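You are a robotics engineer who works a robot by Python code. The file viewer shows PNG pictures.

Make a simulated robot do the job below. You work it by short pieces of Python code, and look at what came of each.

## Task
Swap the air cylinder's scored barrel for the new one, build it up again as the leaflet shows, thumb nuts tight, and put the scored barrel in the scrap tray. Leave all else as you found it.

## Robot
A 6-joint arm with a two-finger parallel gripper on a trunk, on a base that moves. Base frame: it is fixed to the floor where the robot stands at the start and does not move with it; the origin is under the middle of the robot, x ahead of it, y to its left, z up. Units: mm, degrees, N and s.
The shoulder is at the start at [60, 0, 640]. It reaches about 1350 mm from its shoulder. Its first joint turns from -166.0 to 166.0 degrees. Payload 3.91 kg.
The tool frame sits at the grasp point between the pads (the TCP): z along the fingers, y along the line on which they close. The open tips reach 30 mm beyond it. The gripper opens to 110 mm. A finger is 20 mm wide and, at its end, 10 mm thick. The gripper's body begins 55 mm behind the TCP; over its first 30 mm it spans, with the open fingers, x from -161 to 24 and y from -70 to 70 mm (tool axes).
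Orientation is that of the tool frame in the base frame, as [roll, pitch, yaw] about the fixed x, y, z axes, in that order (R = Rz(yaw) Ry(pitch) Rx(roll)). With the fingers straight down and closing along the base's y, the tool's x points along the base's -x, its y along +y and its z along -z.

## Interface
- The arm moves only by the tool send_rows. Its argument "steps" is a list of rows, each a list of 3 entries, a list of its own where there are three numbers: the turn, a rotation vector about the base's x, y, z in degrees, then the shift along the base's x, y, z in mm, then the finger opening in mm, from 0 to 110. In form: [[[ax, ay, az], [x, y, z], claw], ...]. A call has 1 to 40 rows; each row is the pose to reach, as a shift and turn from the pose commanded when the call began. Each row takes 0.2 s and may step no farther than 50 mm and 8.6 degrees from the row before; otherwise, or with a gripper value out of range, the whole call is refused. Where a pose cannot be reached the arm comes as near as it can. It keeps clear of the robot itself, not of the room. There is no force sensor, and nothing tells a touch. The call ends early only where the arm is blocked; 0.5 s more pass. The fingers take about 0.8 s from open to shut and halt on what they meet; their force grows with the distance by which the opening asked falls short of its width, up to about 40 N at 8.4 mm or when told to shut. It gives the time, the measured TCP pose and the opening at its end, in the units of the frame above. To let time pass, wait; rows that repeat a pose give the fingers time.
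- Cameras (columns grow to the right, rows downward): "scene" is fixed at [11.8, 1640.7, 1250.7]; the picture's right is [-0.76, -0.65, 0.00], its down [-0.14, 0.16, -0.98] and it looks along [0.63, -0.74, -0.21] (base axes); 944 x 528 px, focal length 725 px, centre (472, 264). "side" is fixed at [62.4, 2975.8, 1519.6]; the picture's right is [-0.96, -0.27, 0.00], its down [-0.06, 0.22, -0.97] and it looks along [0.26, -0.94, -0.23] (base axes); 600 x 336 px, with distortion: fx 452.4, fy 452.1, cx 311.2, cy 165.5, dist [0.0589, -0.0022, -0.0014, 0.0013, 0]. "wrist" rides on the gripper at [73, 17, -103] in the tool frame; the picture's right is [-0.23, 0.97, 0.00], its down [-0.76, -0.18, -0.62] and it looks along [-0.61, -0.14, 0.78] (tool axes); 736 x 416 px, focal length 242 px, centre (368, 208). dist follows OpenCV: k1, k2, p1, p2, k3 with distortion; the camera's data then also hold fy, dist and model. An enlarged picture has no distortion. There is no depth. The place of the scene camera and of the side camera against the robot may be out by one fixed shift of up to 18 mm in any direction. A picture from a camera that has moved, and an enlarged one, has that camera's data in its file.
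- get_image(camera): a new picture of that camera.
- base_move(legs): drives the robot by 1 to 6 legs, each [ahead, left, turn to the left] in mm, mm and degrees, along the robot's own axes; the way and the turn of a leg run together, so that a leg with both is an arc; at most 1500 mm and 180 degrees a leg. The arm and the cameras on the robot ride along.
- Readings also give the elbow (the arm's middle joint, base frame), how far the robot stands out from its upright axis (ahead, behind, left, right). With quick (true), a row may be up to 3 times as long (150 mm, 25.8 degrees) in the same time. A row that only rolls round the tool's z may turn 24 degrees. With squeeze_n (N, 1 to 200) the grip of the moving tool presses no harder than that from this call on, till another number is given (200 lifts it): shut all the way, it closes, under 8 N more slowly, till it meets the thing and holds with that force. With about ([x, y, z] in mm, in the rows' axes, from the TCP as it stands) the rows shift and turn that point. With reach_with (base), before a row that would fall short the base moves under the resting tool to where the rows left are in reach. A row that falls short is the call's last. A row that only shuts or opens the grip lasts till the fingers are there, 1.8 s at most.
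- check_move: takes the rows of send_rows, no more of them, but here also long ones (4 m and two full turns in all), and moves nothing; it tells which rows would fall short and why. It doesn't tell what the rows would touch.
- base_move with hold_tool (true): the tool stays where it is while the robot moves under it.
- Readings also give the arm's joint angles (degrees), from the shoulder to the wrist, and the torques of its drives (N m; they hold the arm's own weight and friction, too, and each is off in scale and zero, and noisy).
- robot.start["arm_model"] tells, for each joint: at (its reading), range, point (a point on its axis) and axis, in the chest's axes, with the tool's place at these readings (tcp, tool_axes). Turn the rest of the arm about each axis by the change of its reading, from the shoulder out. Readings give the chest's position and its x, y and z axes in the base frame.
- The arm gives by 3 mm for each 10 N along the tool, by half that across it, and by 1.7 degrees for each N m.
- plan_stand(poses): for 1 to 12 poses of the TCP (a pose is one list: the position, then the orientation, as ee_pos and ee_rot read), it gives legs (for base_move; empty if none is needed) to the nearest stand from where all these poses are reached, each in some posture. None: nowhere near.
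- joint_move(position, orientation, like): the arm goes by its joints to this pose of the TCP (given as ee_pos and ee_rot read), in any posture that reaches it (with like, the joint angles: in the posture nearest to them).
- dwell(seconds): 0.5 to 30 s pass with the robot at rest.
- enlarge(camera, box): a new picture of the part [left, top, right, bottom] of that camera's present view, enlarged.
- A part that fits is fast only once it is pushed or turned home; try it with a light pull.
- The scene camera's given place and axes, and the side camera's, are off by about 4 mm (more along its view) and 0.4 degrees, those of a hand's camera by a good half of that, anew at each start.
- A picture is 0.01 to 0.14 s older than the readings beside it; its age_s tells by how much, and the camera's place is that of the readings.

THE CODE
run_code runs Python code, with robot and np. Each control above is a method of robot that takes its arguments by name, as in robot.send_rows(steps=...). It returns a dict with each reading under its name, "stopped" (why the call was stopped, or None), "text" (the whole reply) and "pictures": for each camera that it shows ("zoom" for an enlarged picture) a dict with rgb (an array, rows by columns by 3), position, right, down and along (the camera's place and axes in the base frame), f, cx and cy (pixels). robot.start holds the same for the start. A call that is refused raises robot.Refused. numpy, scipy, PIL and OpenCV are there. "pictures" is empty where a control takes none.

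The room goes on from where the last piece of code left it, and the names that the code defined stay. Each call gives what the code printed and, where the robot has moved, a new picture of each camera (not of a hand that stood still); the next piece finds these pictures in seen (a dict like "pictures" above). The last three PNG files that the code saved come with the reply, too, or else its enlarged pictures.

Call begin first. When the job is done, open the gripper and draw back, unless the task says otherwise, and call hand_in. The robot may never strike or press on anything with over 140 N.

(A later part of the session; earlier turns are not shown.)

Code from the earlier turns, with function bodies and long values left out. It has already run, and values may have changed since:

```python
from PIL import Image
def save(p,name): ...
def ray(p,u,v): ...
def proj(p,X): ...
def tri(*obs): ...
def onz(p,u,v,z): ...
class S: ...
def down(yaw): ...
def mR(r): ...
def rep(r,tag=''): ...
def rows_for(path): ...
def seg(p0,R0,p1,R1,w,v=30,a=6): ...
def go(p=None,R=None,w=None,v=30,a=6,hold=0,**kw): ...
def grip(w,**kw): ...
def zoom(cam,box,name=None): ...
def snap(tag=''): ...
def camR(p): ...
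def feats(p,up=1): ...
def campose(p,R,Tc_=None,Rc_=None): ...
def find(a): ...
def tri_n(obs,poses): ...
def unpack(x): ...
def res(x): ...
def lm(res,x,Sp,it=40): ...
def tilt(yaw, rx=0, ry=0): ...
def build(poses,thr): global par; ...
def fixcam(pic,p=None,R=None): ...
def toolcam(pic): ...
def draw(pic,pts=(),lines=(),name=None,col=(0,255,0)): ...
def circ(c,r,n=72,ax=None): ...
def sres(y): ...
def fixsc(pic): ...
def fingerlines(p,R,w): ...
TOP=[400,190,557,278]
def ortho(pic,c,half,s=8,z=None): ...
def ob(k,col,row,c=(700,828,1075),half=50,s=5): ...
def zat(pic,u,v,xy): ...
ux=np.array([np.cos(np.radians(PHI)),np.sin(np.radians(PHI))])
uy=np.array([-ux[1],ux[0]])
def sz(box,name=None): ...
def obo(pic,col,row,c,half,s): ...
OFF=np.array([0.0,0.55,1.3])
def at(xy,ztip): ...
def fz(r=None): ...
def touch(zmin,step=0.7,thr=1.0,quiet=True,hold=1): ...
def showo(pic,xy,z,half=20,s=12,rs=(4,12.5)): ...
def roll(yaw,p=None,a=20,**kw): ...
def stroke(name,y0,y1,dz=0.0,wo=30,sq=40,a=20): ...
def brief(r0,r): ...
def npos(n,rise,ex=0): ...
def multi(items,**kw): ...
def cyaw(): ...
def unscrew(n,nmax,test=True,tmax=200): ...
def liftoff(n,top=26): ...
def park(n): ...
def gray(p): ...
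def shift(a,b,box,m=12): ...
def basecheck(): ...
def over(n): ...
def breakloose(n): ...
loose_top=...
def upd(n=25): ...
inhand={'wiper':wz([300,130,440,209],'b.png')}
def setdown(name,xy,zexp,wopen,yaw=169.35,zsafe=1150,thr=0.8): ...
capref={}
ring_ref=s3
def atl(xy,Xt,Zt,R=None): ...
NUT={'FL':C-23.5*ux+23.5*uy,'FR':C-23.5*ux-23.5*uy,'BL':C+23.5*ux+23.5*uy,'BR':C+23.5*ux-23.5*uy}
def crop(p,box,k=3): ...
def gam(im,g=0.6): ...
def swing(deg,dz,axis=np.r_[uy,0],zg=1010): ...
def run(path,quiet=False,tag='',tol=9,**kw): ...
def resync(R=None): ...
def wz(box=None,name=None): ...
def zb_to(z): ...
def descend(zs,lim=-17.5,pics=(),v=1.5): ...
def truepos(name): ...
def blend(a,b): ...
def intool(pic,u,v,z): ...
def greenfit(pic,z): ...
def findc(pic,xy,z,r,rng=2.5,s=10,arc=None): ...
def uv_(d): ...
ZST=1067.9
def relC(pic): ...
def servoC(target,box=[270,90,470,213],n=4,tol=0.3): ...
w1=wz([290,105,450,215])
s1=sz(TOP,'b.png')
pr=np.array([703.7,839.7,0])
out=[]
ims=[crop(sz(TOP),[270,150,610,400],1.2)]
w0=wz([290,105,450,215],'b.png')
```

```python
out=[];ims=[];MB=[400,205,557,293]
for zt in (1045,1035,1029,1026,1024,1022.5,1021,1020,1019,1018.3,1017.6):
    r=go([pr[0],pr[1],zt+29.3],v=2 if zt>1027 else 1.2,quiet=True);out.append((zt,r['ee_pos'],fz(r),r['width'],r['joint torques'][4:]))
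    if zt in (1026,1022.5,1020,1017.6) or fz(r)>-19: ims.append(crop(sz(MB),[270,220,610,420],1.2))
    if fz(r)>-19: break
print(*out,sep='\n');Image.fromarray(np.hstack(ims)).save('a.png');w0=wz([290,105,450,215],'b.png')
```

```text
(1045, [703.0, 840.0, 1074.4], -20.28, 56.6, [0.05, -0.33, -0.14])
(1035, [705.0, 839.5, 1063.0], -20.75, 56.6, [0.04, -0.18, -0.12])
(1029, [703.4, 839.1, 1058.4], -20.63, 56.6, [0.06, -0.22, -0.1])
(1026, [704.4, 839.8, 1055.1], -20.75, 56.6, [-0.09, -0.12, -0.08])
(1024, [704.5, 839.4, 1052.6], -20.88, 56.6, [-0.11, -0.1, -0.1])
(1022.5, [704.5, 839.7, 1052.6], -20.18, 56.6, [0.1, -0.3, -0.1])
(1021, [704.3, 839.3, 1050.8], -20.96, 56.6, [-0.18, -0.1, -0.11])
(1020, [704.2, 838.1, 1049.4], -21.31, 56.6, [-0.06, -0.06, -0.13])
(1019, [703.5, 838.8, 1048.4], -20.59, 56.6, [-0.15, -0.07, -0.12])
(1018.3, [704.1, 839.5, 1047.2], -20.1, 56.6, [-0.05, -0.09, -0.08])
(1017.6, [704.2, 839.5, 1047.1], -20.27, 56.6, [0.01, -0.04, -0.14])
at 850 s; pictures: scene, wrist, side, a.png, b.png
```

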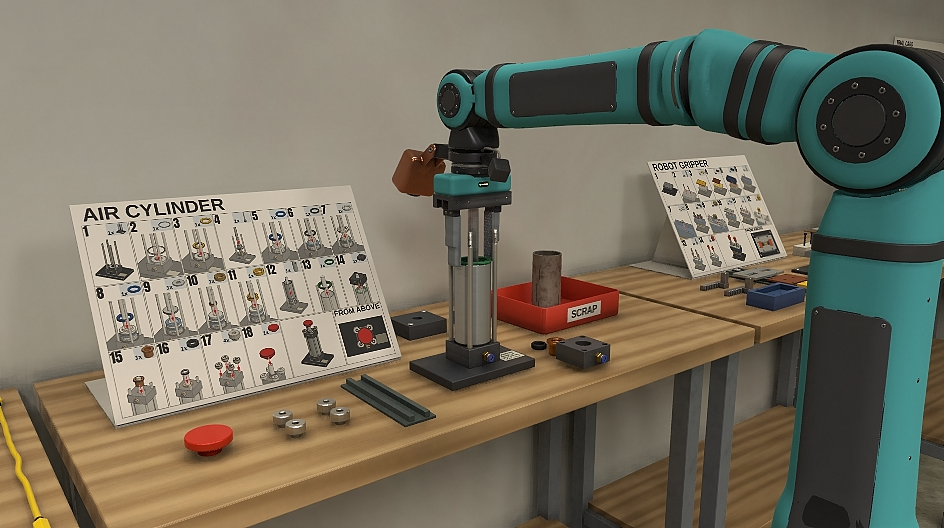

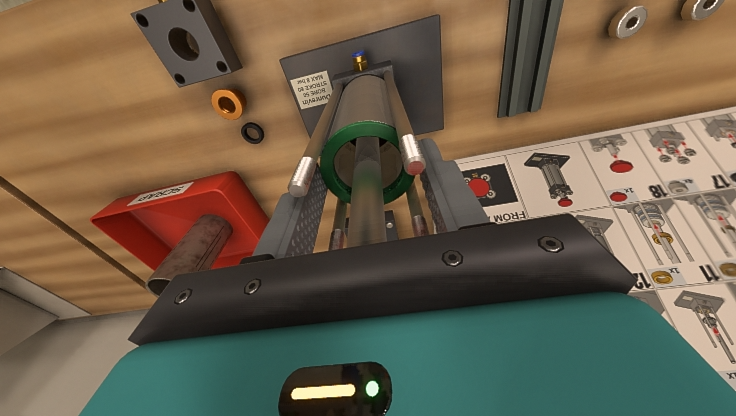

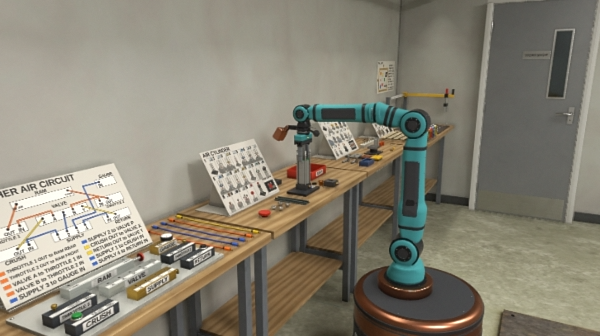

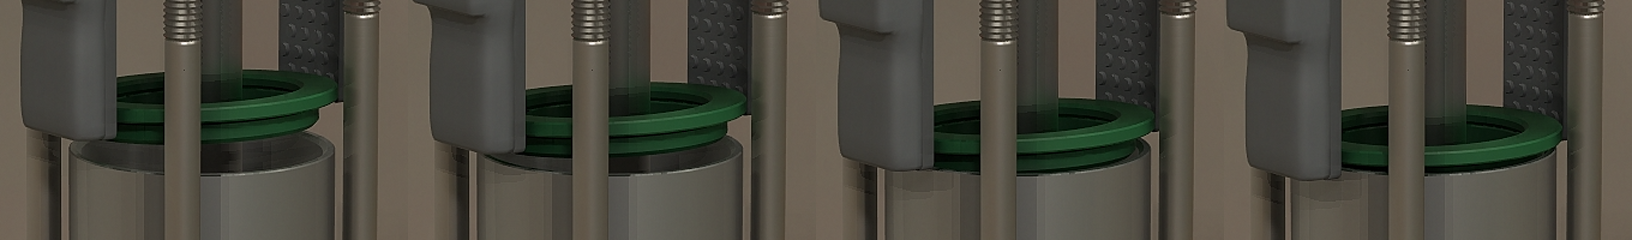

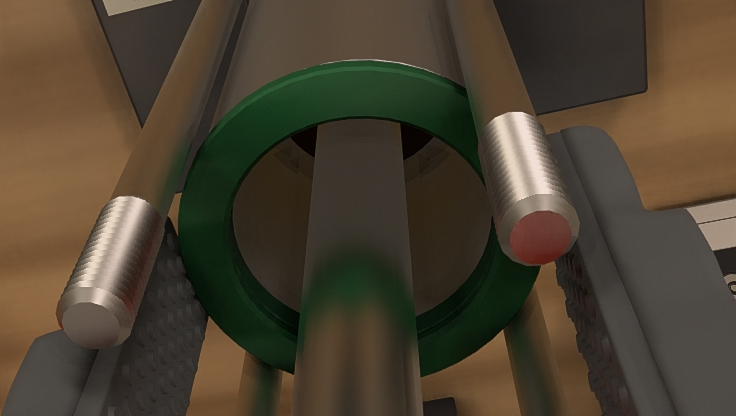

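```python
grip(68,quiet=True)
go(S.p+[0,0,20],v=5,quiet=True);go(S.p+[0,0,80],v=20,quiet=True)
s1=sz(MB)
Image.fromarray(gam(np.hstack([crop(ring_ref,[290,280,600,420],2.4),crop(s1,[290,280,600,420],2.4)]))).save('a.png')
print(shift(ring_ref,s1,[442,305,556,352],8),shift(ring_ref,s1,[320,305,405,352],8))
```

```text
(-1.05, -0.1, 0.98) (-0.42, -0.22, 0.96)
at 853 s; pictures: scene, wrist, side, a.png
```

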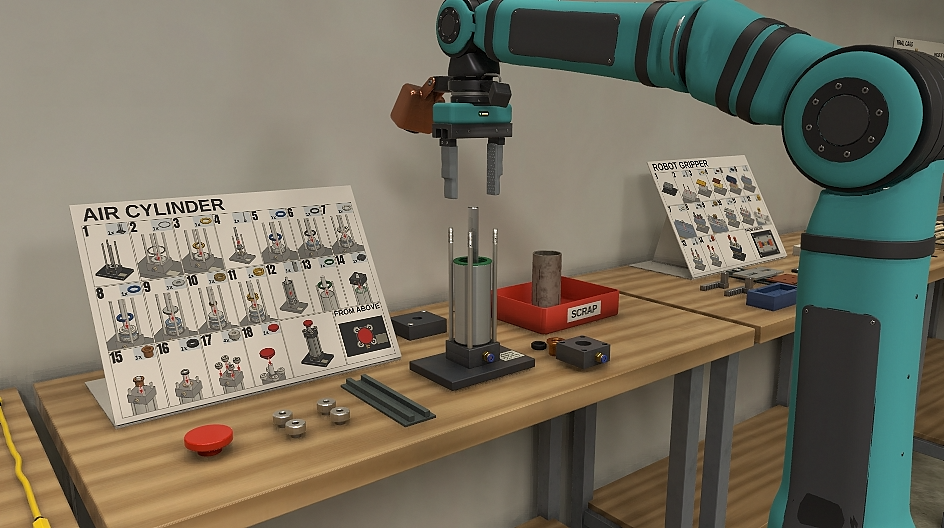

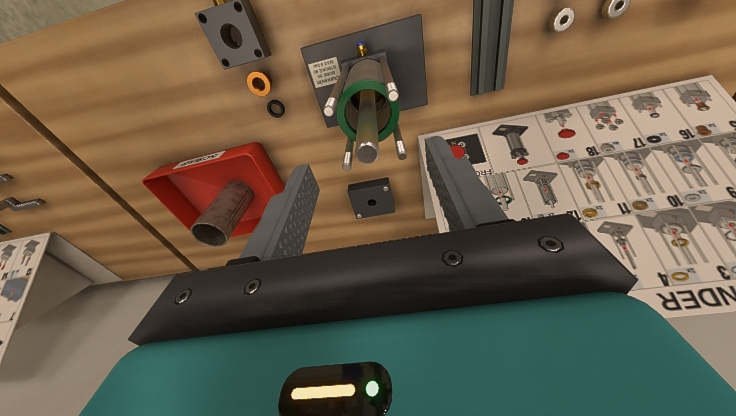

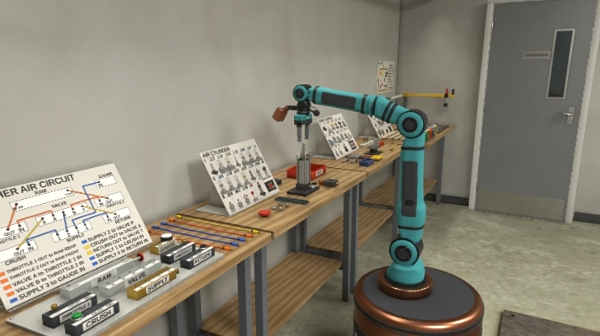

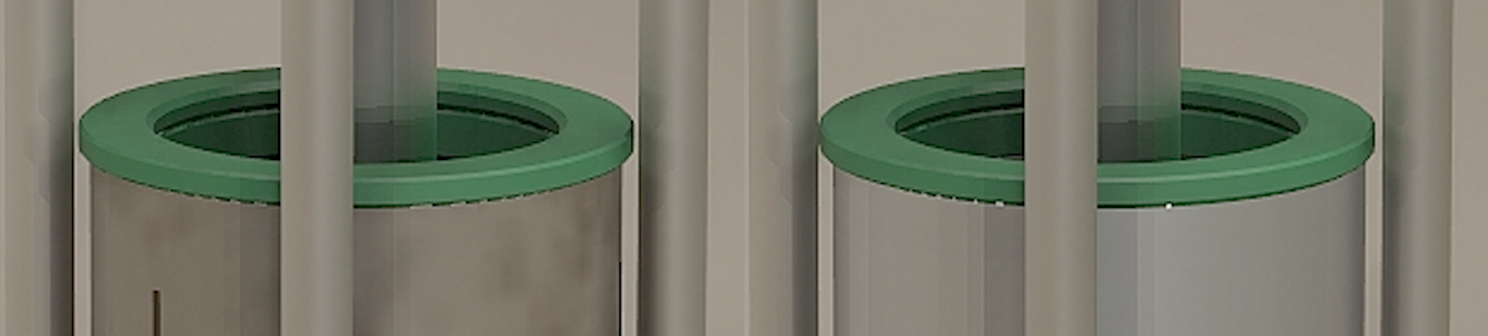

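```python
upd(15)
pc=truepos('cap')+OFF+[0,0,0.5]
go([pc[0],pc[1],1150],169.35,w=74,v=35,quiet=True)
go(pc+[0,0,50],v=35,quiet=True)
go(pc+[0,0,8],v=10,quiet=True)
go(pc,v=3,hold=1)
def holes(pic,z=9.0):
    q=toolcam(pic);out=[]
    for sx,sy in ((1,1),(1,-1),(-1,1)):
        c,_=findc(q,[sx*23.8,sy*23.8],z,4.9,rng=3);out.append(c)
    c,_=findc(q,[0,0],z,12.5,rng=3)
    out=np.array(out);d=out[0]-out[1]
    return ((out[1]+out[2])/2).round(2),c.round(2),round(float(np.degrees(np.arctan2(-d[0],d[1]))),2),round(float(np.linalg.norm(d)),2)
w0=wz([270,110,470,223]);print(holes(inhand['cap']),holes(w0))
Image.fromarray(gam(blend(inhand['cap'],w0),0.7)).save('a.png')
```

```text
OFF [ 0.   0.  -0.1] mean err [ 0.35 -0.29  0.01]
 t 858.7 pos [591.7, 703.9, 894.0] rot [-180.0, 0.1, 169.3] w 73.5 err [ 0.2 -1.5  0.1] [-0.02 -0.1  -0.05] j [11.8, -10.3, 0.0, 118.9, 0.1, 71.2, -16.7] tq [0.75, -15.36, -1.78, -20.45, -0.04, -0.06, -0.1] 
(array([1.6 , 0.05]), array([2. , 0.2]), -0.24, 46.9) (array([2.1 , 1.05]), array([2.2, 1. ]), 0.12, 46.5)
at 859 s; pictures: scene, wrist, side, a.png
```

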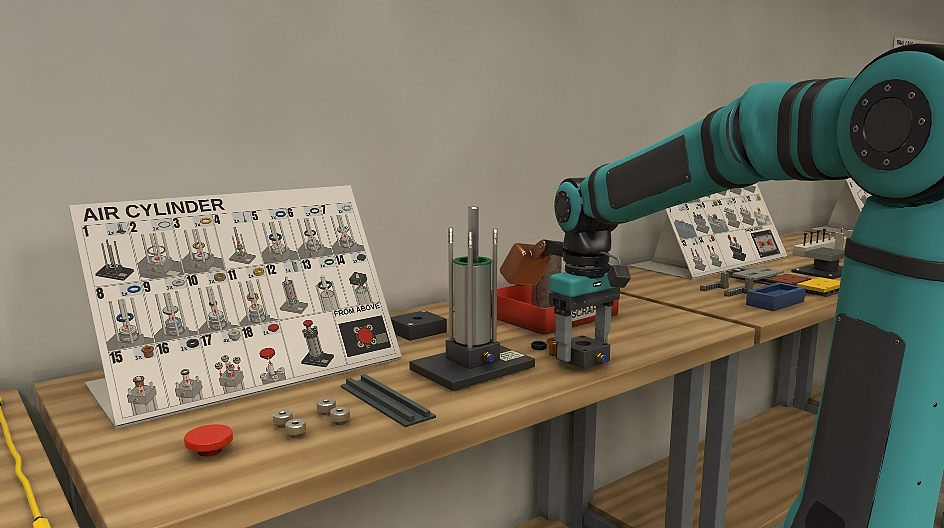

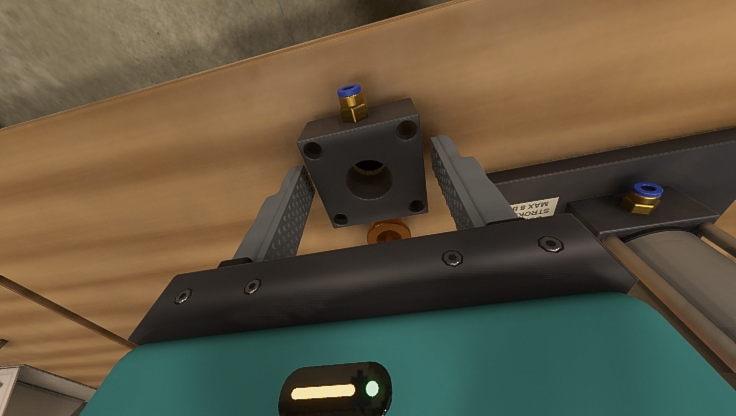

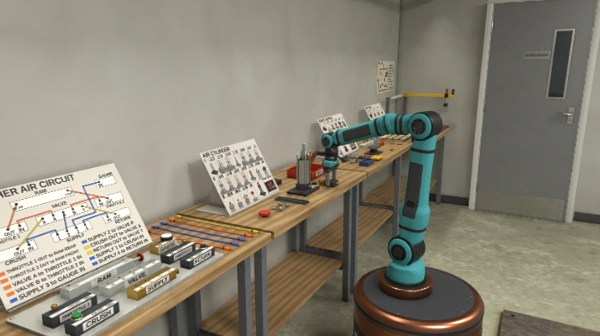

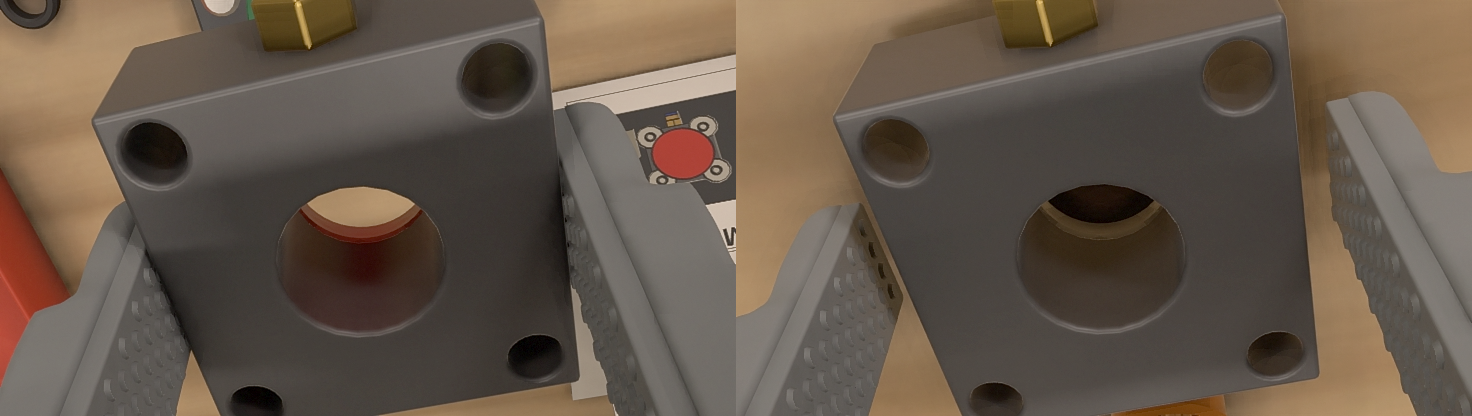

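```python
go(S.p+[*(0.8*uy-0.2*ux),0],quiet=True,hold=1)
grip(66,quiet=True)
r=grip(0,squeeze_n=40)
pc=S.p.copy()
go(pc+[0,0,6],v=2,quiet=True);go(pc+[0,0,60],v=15,quiet=True)
w0=wz([270,110,470,223]);print(holes(inhand['cap']),holes(w0))
go([pc[0],pc[1],1158],v=30,quiet=True)
go([704.0,839.3,1158],v=25,hold=1)
w1=wz([290,60,450,150]);c,L,ang,q=relC(w1);print(uv_(c-w1['tp'][:2]),L,ang,q)
go([704.0,839.3,1125],v=6,quiet=True)
go([704.0,839.3,1109.5],v=3,hold=1)
s1=sz(TOP);w0=wz([270,110,470,223])
Image.fromarray(gam(np.hstack([capref[50][0]['rgb'][:400,220:660],s1['rgb'][:400,220:660]]),0.75)).save('a.png')
Image.fromarray(gam(blend(capref[50][1],w0),0.7)).save('b.png')
print(shift(capref[50][0],s1,[440,90,620,240],14),shift(capref[50][0],s1,[280,260,600,400],14))
```

```text
t 860.6 pos [591.7, 706.0, 893.8] rot [179.9, 0.0, 169.3] w 59.2 err [ 0.2 -0.2 -0.1] [ 0.1  -0.02 -0.05] j [11.7, -10.3, 0.0, 118.9, 0.1, 71.3, -16.6] tq [0.07, -15.3, -1.8, -20.72, 0.1, 0.01, -0.06] 
(array([1.6 , 0.05]), array([2. , 0.2]), -0.24, 46.9) (array([ 1.75, -0.05]), array([2. , 0.3]), -0.12, 47.2)
 t 866.6 pos [706.2, 841.4, 1157.7] rot [179.9, 0.0, 169.3] w 59.2 err [ 2.2  2.1 -0.3] [ 0.1  -0.02 -0.05] j [-6.9, -4.0, 0.0, 85.1, 0.1, 98.8, 2.0] tq [1.18, -23.04, -1.65, -21.61, -0.04, -0.11, -0.1] 
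[-0.65 -1.57] 47.64546247145843 -10.871204848904412 (2.03, 4.24)
 t 869.8 pos [705.9, 839.2, 1108.5] rot [179.9, 0.0, 169.3] w 59.2 err [ 1.9 -0.1 -1. ] [ 0.1  -0.02 -0.05] j [-6.7, -4.9, 0.0, 91.2, 0.1, 93.7, 1.8] tq [0.45, -23.06, -1.69, -21.82, -0.12, -0.1, -0.06] 
(1.0, -8.72, 0.85) (0.01, -0.01, 0.98)
at 870 s; pictures: scene, wrist, side, a.png, b.png
```

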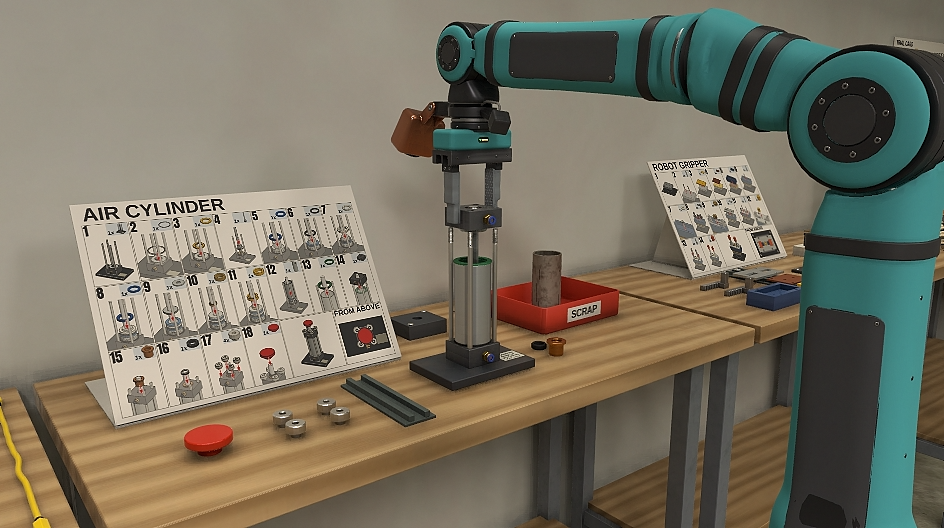

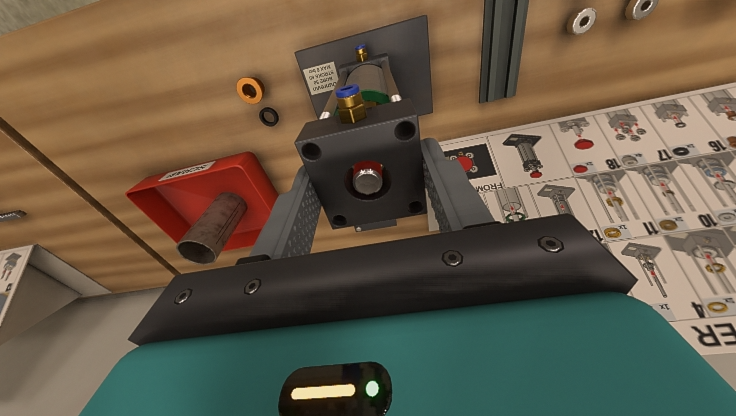

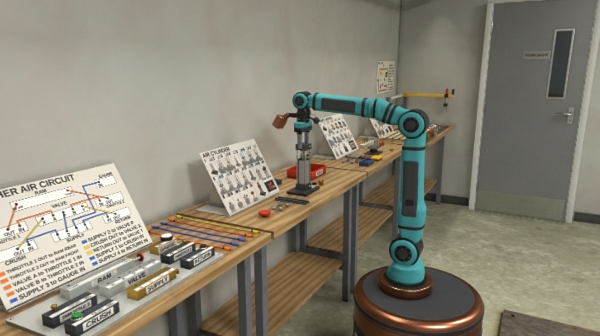

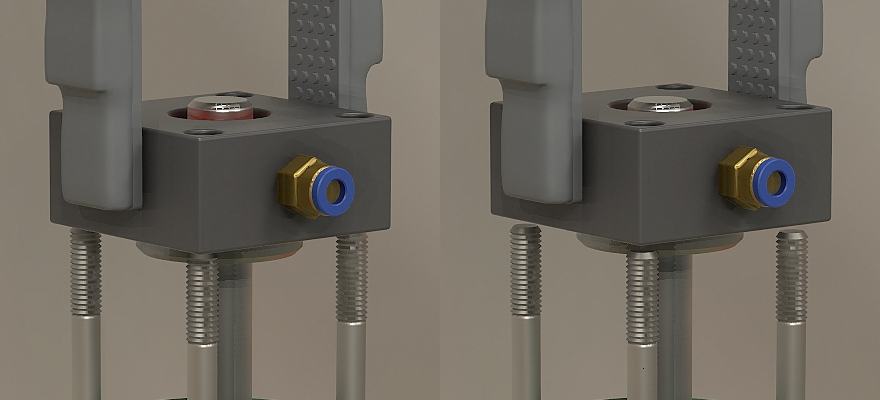

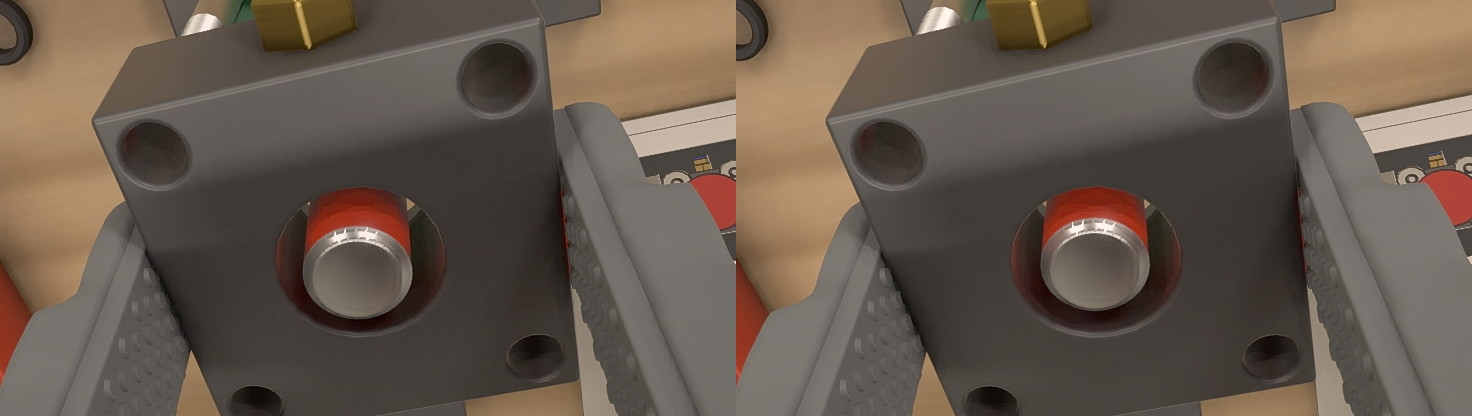

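```python
def lower(zs,lim,v=1.5,pics=(),box=TOP,cr=[250,0,650,528],k=1.0):
    out=[];ims=[];ok=True
    for z in zs:
        r=go([S.p[0],S.p[1],z],v=v if abs(z-S.p[2])<6 else 3*v,quiet=True);out.append((z,r['ee_pos'],fz(r),r['width'],r['joint torques'][4:]))
        if z in pics or fz(r)>lim: ims.append(crop(sz(box),cr,k))
        if fz(r)>lim: ok=False;break
    print(*out,sep='\n')
    if ims: Image.fromarray(gam(np.hstack(ims),0.8)).save('a.png')
    return ok
lower([1107.5,1106,1104.5,1103,1101,1098,1090,1080,1072,1068,1066,1064,1062,1060.5,1059.5,1058.7,1058,1057.3],-19.5,pics=(1103,1068,1062,1057.3))
```

```text
(1107.5, [705.7, 838.3, 1107.3], -21.64, 59.2, [-0.04, -0.11, -0.13])
(1106, [705.9, 839.0, 1106.4], -21.74, 59.2, [-0.1, -0.08, -0.13])
(1104.5, [705.5, 839.6, 1105.0], -21.78, 59.2, [-0.09, -0.11, -0.11])
(1103, [704.9, 838.8, 1102.1], -21.7, 59.2, [-0.06, 0.14, -0.1])
(1101, [704.3, 838.6, 1100.5], -22.12, 59.2, [-0.11, 0.01, -0.11])
(1098, [704.3, 839.4, 1098.1], -21.91, 59.2, [-0.21, -0.04, -0.09])
(1090, [704.1, 838.7, 1091.0], -21.79, 59.2, [-0.16, 0.04, -0.15])
(1080, [703.7, 839.2, 1080.1], -21.99, 59.2, [-0.14, -0.07, -0.13])
(1072, [703.1, 837.8, 1071.3], -22.14, 59.2, [-0.03, -0.08, -0.14])
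(1068, [704.5, 838.7, 1067.5], -21.63, 59.2, [0.0, 0.47, -0.1])
(1066, [703.6, 840.1, 1065.8], -21.41, 59.2, [-0.19, 0.29, -0.16])
(1064, [705.2, 839.7, 1063.3], -21.2, 59.2, [-0.14, 0.43, -0.16])
(1062, [705.3, 839.2, 1061.9], -22.37, 59.2, [-0.13, -0.04, -0.08])
(1060.5, [704.3, 838.1, 1061.4], -21.72, 59.2, [-0.07, 0.09, -0.08])
(1059.5, [704.3, 838.4, 1059.0], -21.61, 59.2, [-0.05, 0.15, -0.08])
(1058.7, [704.3, 838.5, 1059.0], -21.21, 59.2, [0.03, -0.04, -0.08])
(1058, [704.4, 838.3, 1058.9], -20.05, 59.2, [-0.27, -0.02, -0.07])
(1057.3, [704.5, 838.3, 1058.9], -18.23, 59.2, [0.01, -0.25, -0.1])
at 881 s; pictures: scene, wrist, side, a.png
```

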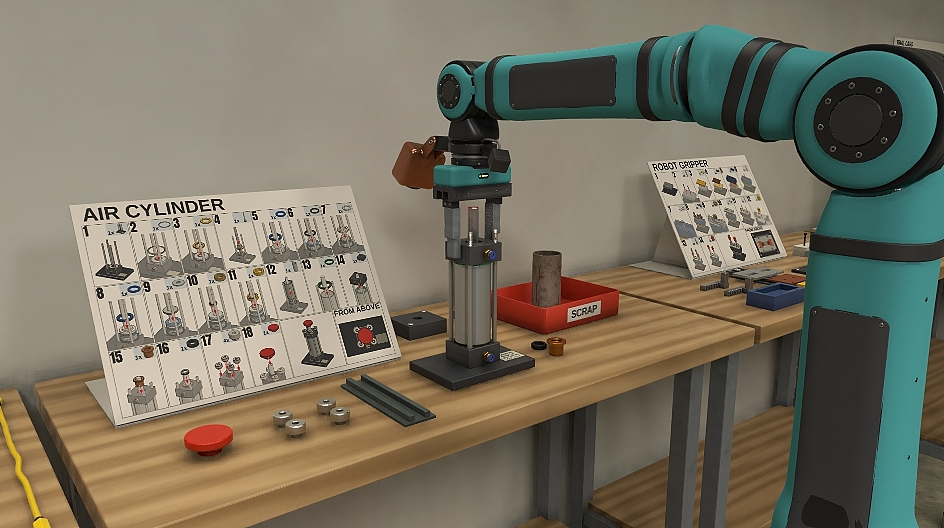

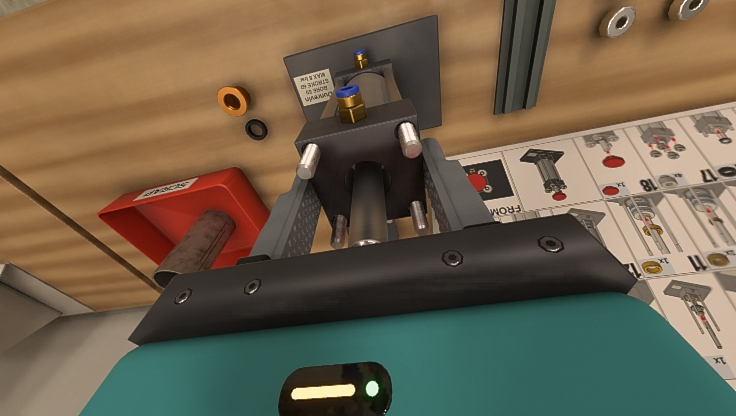

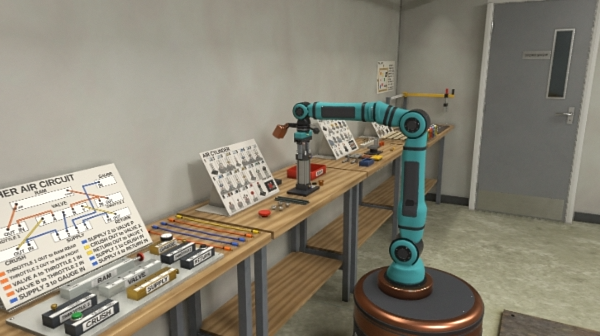

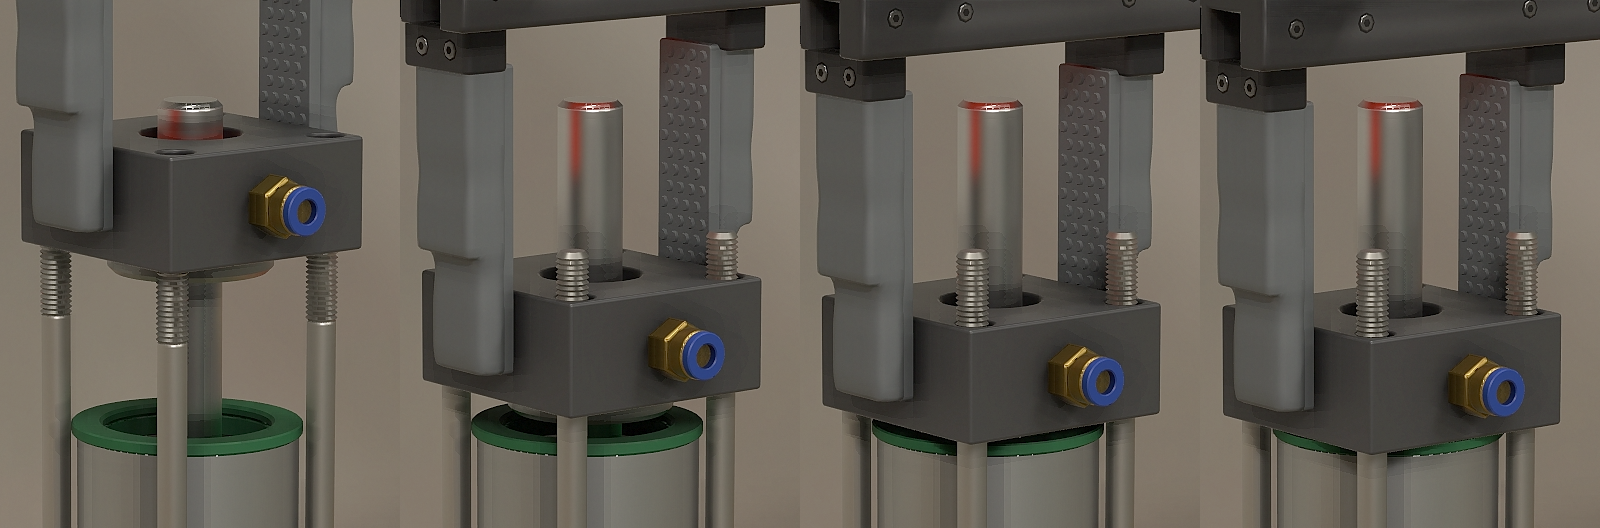

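```python
go(S.p+[0,0,1.3],quiet=True)
grip(72,quiet=True)
go(S.p+[0,0,25],v=8,quiet=True);go([S.p[0],S.p[1],1150],v=25,quiet=True)
s1=sz(TOP,'b.png');print('cap shift',shift(loose_top,s1,[440,330,620,445],10),shift(loose_top,s1,[265,310,400,440],10))
upd(6)
pb_=truepos('bush')+OFF+[0,0,0.2]
go([pb_[0],pb_[1],1150],w=44,v=35,quiet=True)
go(pb_+[0,0,40],v=35,quiet=True)
go(pb_+[0,0,8],v=10,quiet=True)
go(pb_,v=3,hold=1)
NBX=[300,130,440,209]
def cen(pic,z,rs,arc=None):
    q=toolcam(pic);return [findc(q,[0,0],z,r_,rng=3,arc=arc) for r_ in rs]
w0=wz(NBX);print(cen(inhand['bush'],26.6,(15.6,9.2)),cen(w0,26.6,(15.6,9.2)))
Image.fromarray(gam(blend(inhand['bush'],w0),0.7)).save('a.png')
```

```text
cap shift (0.21, 0.21, 0.97) (-0.08, 0.14, 0.97)
OFF [ 0.    0.   -0.15] mean err [ 0.7  -0.68  0.25]
 t 889.8 pos [648.6, 696.3, 900.5] rot [179.9, -0.1, 169.3] w 44.5 err [ 1.1 -0.1  0.4] [ 0.12  0.08 -0.05] j [9.8, -5.2, 0.0, 113.4, 0.0, 71.8, -14.7] tq [1.26, -21.5, -1.59, -20.31, -0.04, -0.09, -0.11] 
[(array([0.4, 0.1]), 2.55), (array([ 0.1, -0.2]), 2.78)] [(array([0.9, 0.2]), 3.13), (array([0.7, 0.1]), 2.77)]
at 890 s; pictures: scene, wrist, side, b.png, a.png
```

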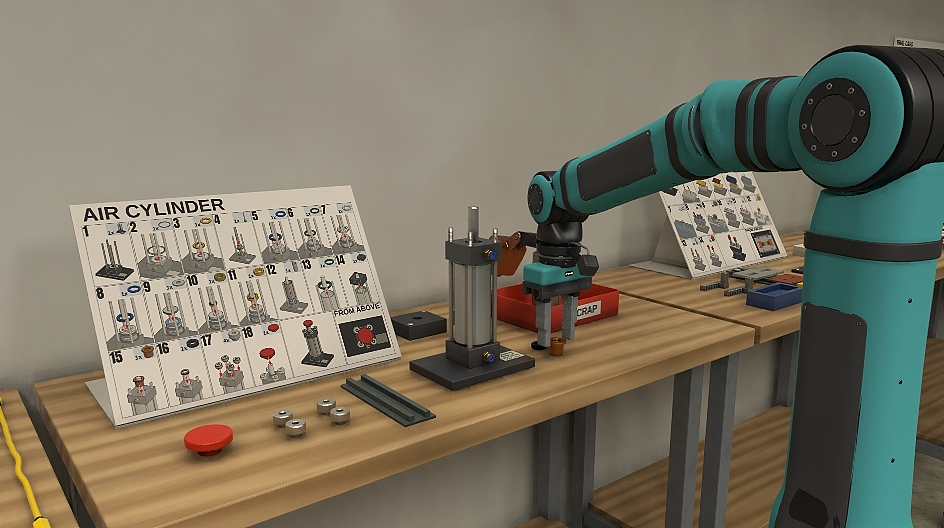

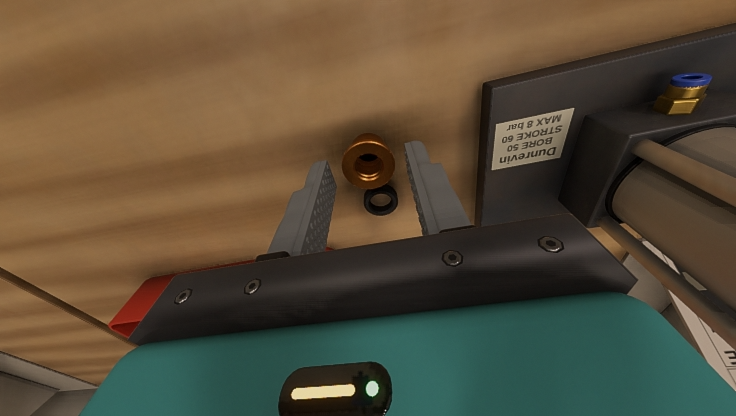

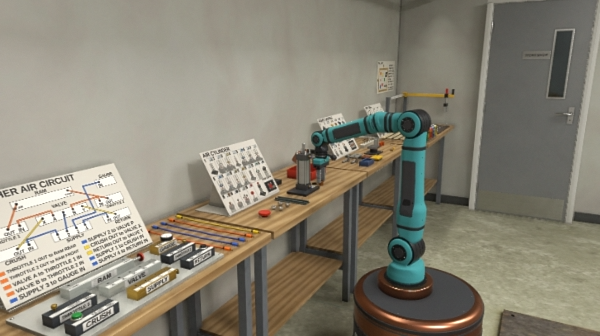

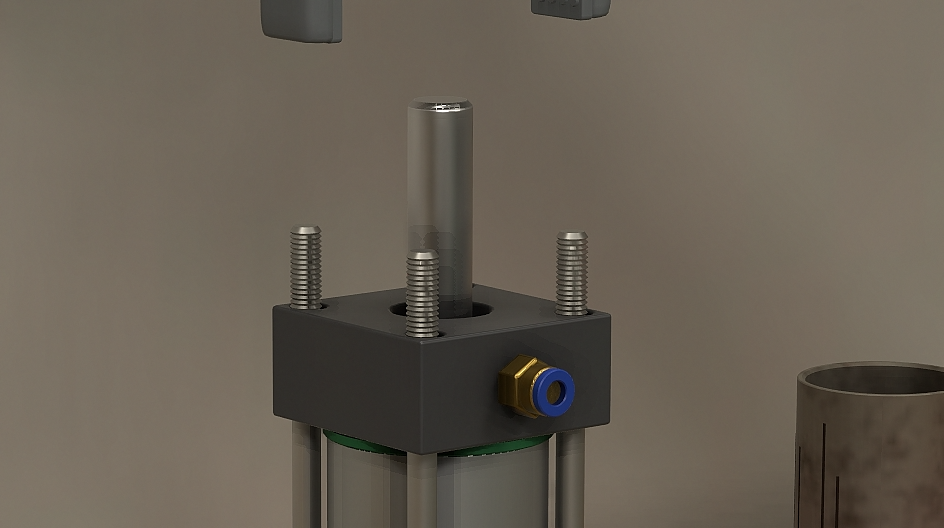

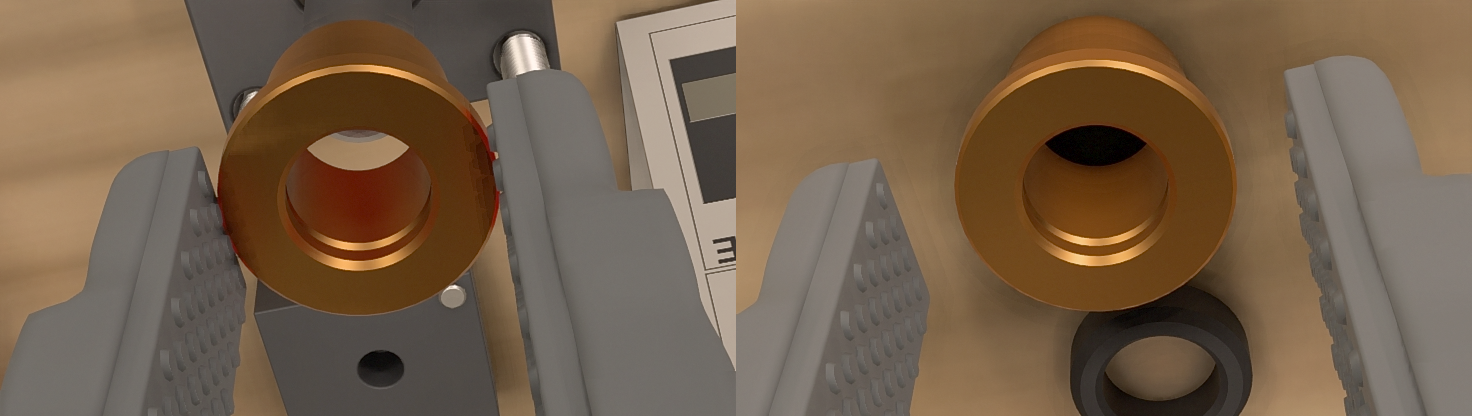

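```python
go(S.p+[*(-0.3*ux),-0.4],quiet=True,hold=1)
grip(38,quiet=True)
r=grip(0,squeeze_n=25)
p_=S.p.copy()
go(p_+[0,0,5],v=2,quiet=True);go(p_+[0,0,50],v=15,quiet=True)
w0=wz(NBX);print(cen(w0,26.6,(15.6,9.2)))
go([p_[0],p_[1],1175],v=30,quiet=True)
go([703.5,839.6,1175],v=25,quiet=True)
go([703.5,839.6,1157.5],v=5,hold=1)
w0=wz(NBX);s1=sz([400,165,557,253],'b.png')
Image.fromarray(gam(blend(inhand['bush'],w0),0.7)).save('a.png')
print('stud',shift(inhand['bush'],w0,[490,25,555,68],14),'bush',shift(inhand['bush'],w0,[270,120,450,280],14))
```

```text
t 891.9 pos [647.8, 695.7, 900.2] rot [180.0, -0.2, 169.3] w 31.1 err [ 0.6 -0.8  0.5] [ 0.04  0.2  -0.05] j [9.8, -5.2, 0.0, 113.4, 0.0, 71.8, -14.7] tq [0.28, -19.98, -1.78, -20.62, -0.02, 0.09, -0.08] 
[(array([-0.2,  0.3]), 2.36), (array([-0.3, -0.1]), 2.7)]
 t 899.1 pos [703.5, 839.0, 1156.8] rot [180.0, -0.2, 169.3] w 31.1 err [ 0.  -0.6 -0.7] [ 0.04  0.2  -0.05] j [-6.7, -4.1, 0.0, 85.2, 0.0, 98.9, 1.8] tq [0.71, -22.56, -1.77, -20.4, -0.11, -0.1, -0.09] 
stud (0.66, 1.83, 0.99) bush (0.56, 2.52, 0.97)
at 899 s; pictures: scene, wrist, side, b.png, a.png
```

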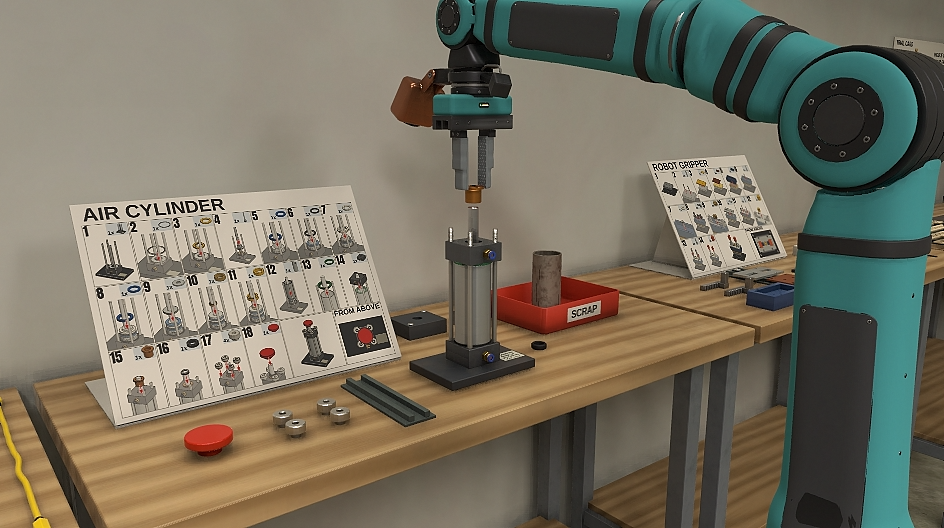

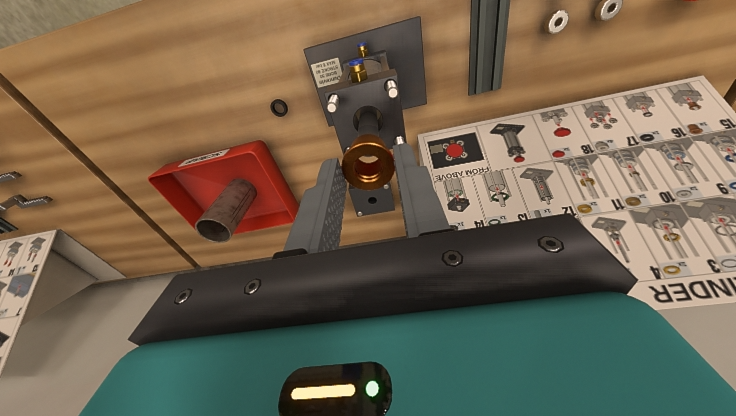

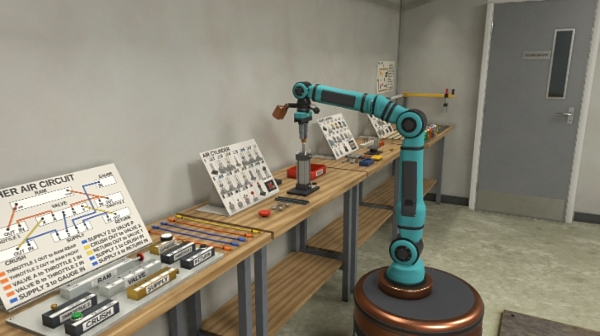

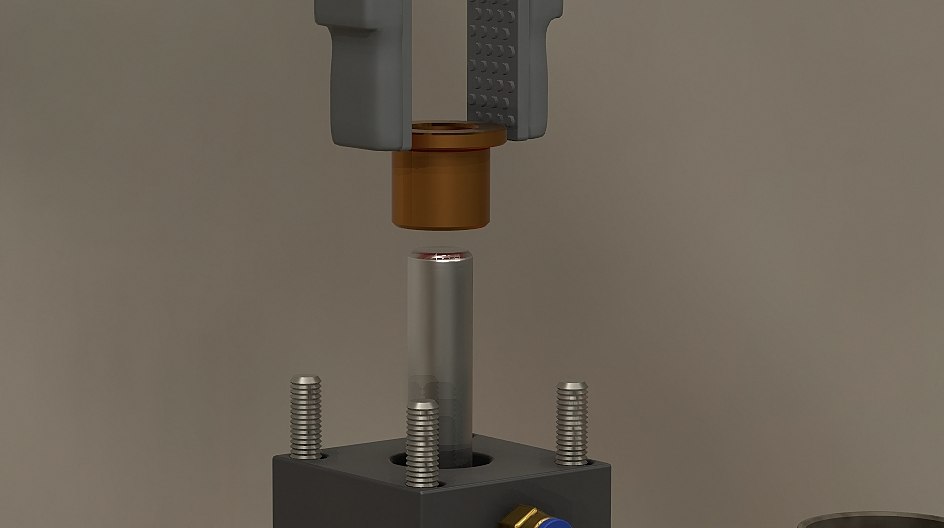

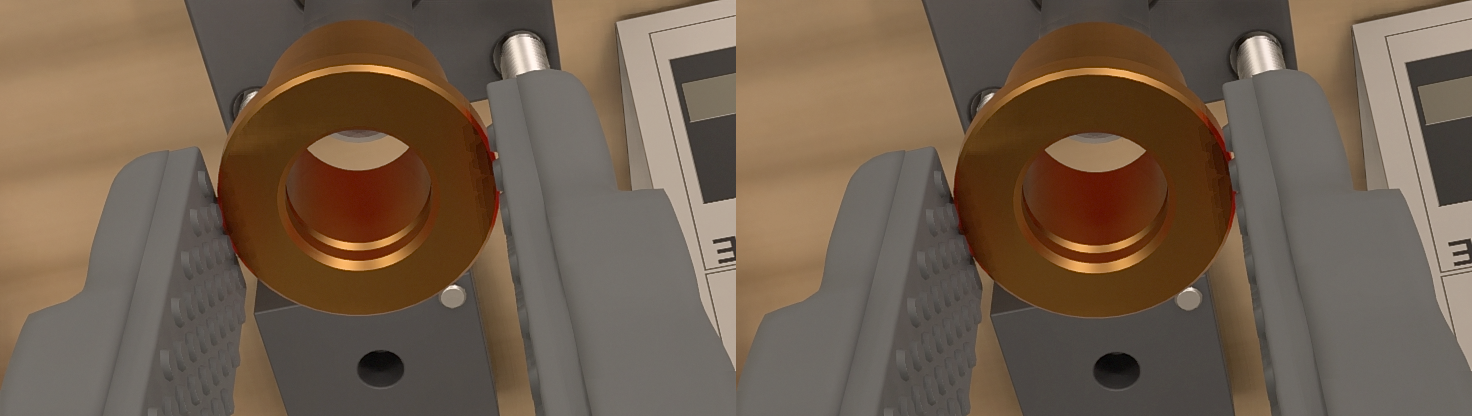

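```python
ok=lower([1153,1151.5,1150,1148.5,1147,1144,1135,1120,1105,1102,1100,1098.5,1097,1094,1088,1083,1081,1080,1079.2,1078.5],-19.6,pics=(1147,1102,1094,1078.5))
```

```text
(1153, [705.3, 837.4, 1153.7], -20.53, 31.1, [0.0, -0.11, -0.14])
(1151.5, [703.5, 839.4, 1150.7], -20.38, 31.1, [-0.1, -0.11, -0.11])
(1150, [703.6, 839.4, 1151.0], -20.55, 31.1, [-0.09, -0.1, -0.16])
(1148.5, [703.1, 839.0, 1149.5], -20.53, 31.1, [-0.1, -0.06, -0.1])
(1147, [704.2, 838.9, 1147.5], -20.47, 31.1, [-0.09, -0.11, -0.15])
(1144, [703.3, 838.6, 1144.9], -20.61, 31.1, [-0.11, -0.14, -0.11])
(1135, [704.2, 839.3, 1135.3], -21.17, 31.1, [-0.19, -0.12, -0.12])
(1120, [704.1, 838.4, 1120.4], -20.77, 31.1, [-0.13, -0.15, -0.09])
(1105, [703.9, 839.0, 1104.6], -20.94, 31.1, [-0.09, -0.07, -0.08])
(1102, [704.2, 838.5, 1103.4], -20.93, 31.1, [-0.13, -0.12, -0.08])
(1100, [704.9, 838.5, 1100.1], -20.95, 31.1, [-0.04, -0.12, -0.13])
(1098.5, [704.7, 838.9, 1097.7], -20.9, 31.1, [-0.1, -0.1, -0.11])
(1097, [704.4, 839.4, 1097.7], -21.06, 31.1, [-0.05, -0.12, -0.06])
(1094, [704.0, 838.4, 1094.7], -20.86, 31.1, [0.0, -0.09, -0.11])
(1088, [703.8, 839.6, 1088.6], -21.01, 31.1, [0.01, -0.11, -0.15])
(1083, [704.0, 839.5, 1083.5], -21.1, 31.1, [-0.03, -0.12, -0.13])
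(1081, [703.6, 839.8, 1082.0], -21.04, 31.1, [-0.07, -0.1, -0.1])
(1080, [704.2, 839.7, 1080.0], -20.75, 31.1, [-0.12, -0.15, -0.12])
(1079.2, [703.9, 839.7, 1079.9], -20.9, 31.1, [-0.08, -0.03, -0.1])
(1078.5, [703.7, 839.7, 1079.7], -19.02, 31.1, [-0.24, 0.28, -0.11])
at 913 s; pictures: scene, wrist, side, a.png
```

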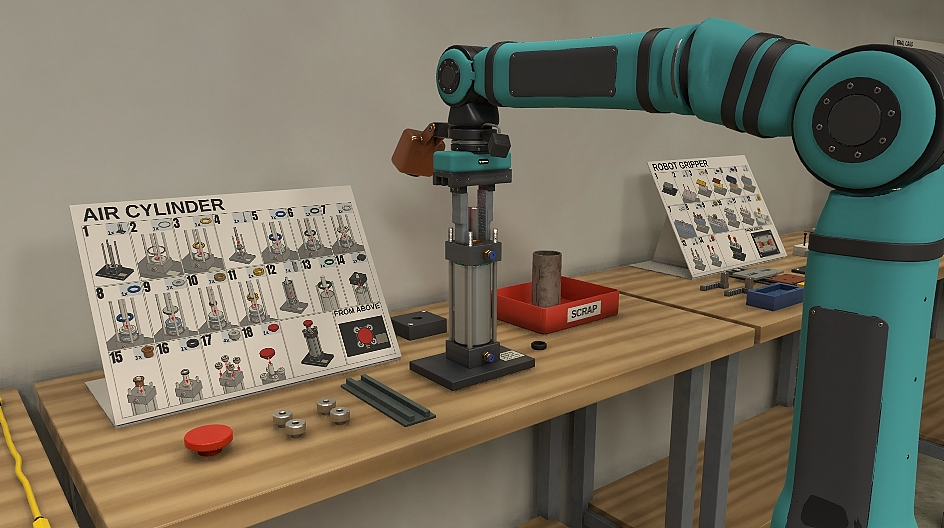

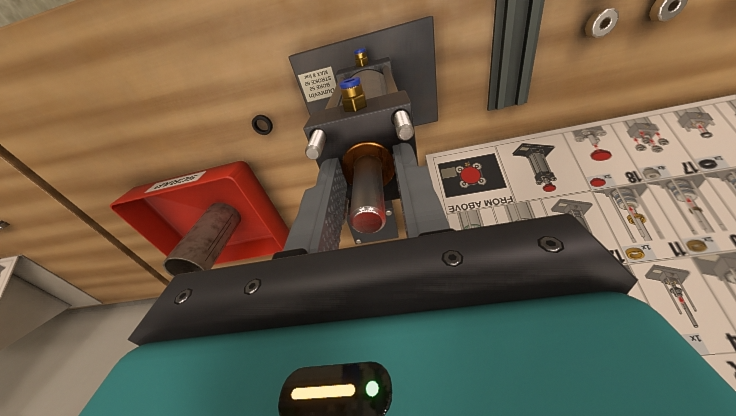

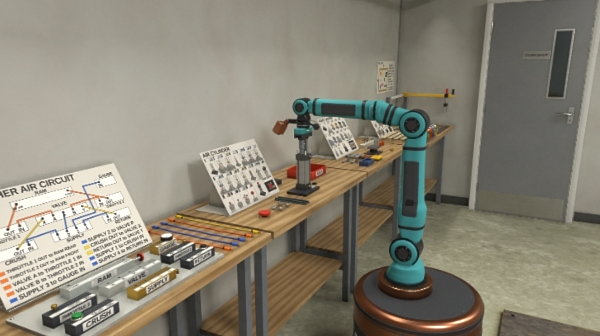

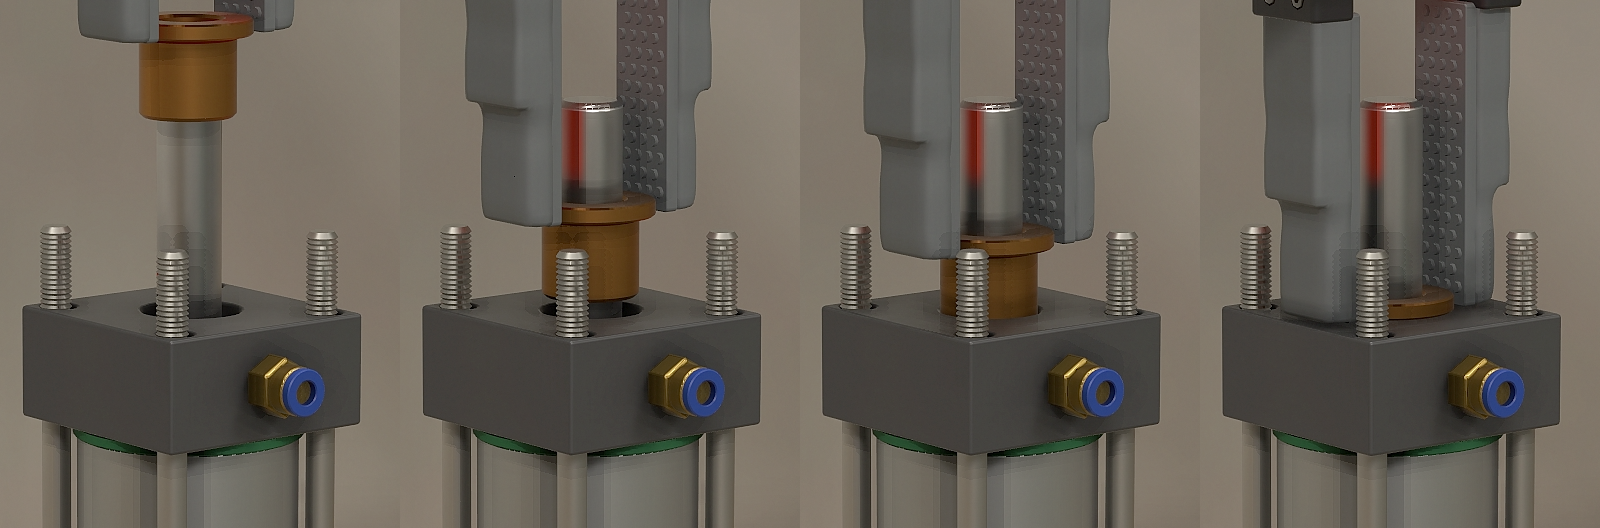

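```python
go(S.p+[0,0,1.3],quiet=True)
grip(42,quiet=True)
go(S.p+[0,0,20],v=6,quiet=True);go([S.p[0],S.p[1],1150],v=25,quiet=True)
OFF[2]=-0.45
p_=truepos('wiper')+OFF+[-0.5,0.2,0.1]
go([p_[0],p_[1],1150],w=40,v=35,quiet=True)
go(p_+[0,0,40],v=35,quiet=True)
go(p_+[0,0,8],v=10,quiet=True)
go(p_,v=3,hold=1)
w0=wz(NBX);a_=cen(inhand['wiper'],22.5,(11.5,9.0));b_=cen(w0,22.5,(11.5,9.0));print(a_,b_)
Image.fromarray(gam(blend(inhand['wiper'],w0),0.5)).save('a.png')
```

```text
t 922.5 pos [686.9, 689.9, 880.2] rot [-179.8, 0.1, 169.4] w 40.3 err [-0.1  0.3  0.1] [-0.22 -0.06  0.05] j [8.7, -1.1, 0.0, 111.4, 0.0, 69.4, -13.6] tq [0.45, -24.3, -1.54, -20.31, 0.08, 0.09, -0.15] 
[(array([-0.8,  1. ]), 1.51), (array([-1.,  0.]), 1.78)] [(array([0.4, 0.3]), 1.54), (array([-0.6,  0. ]), 1.77)]
at 923 s; pictures: scene, wrist, side, a.png
```

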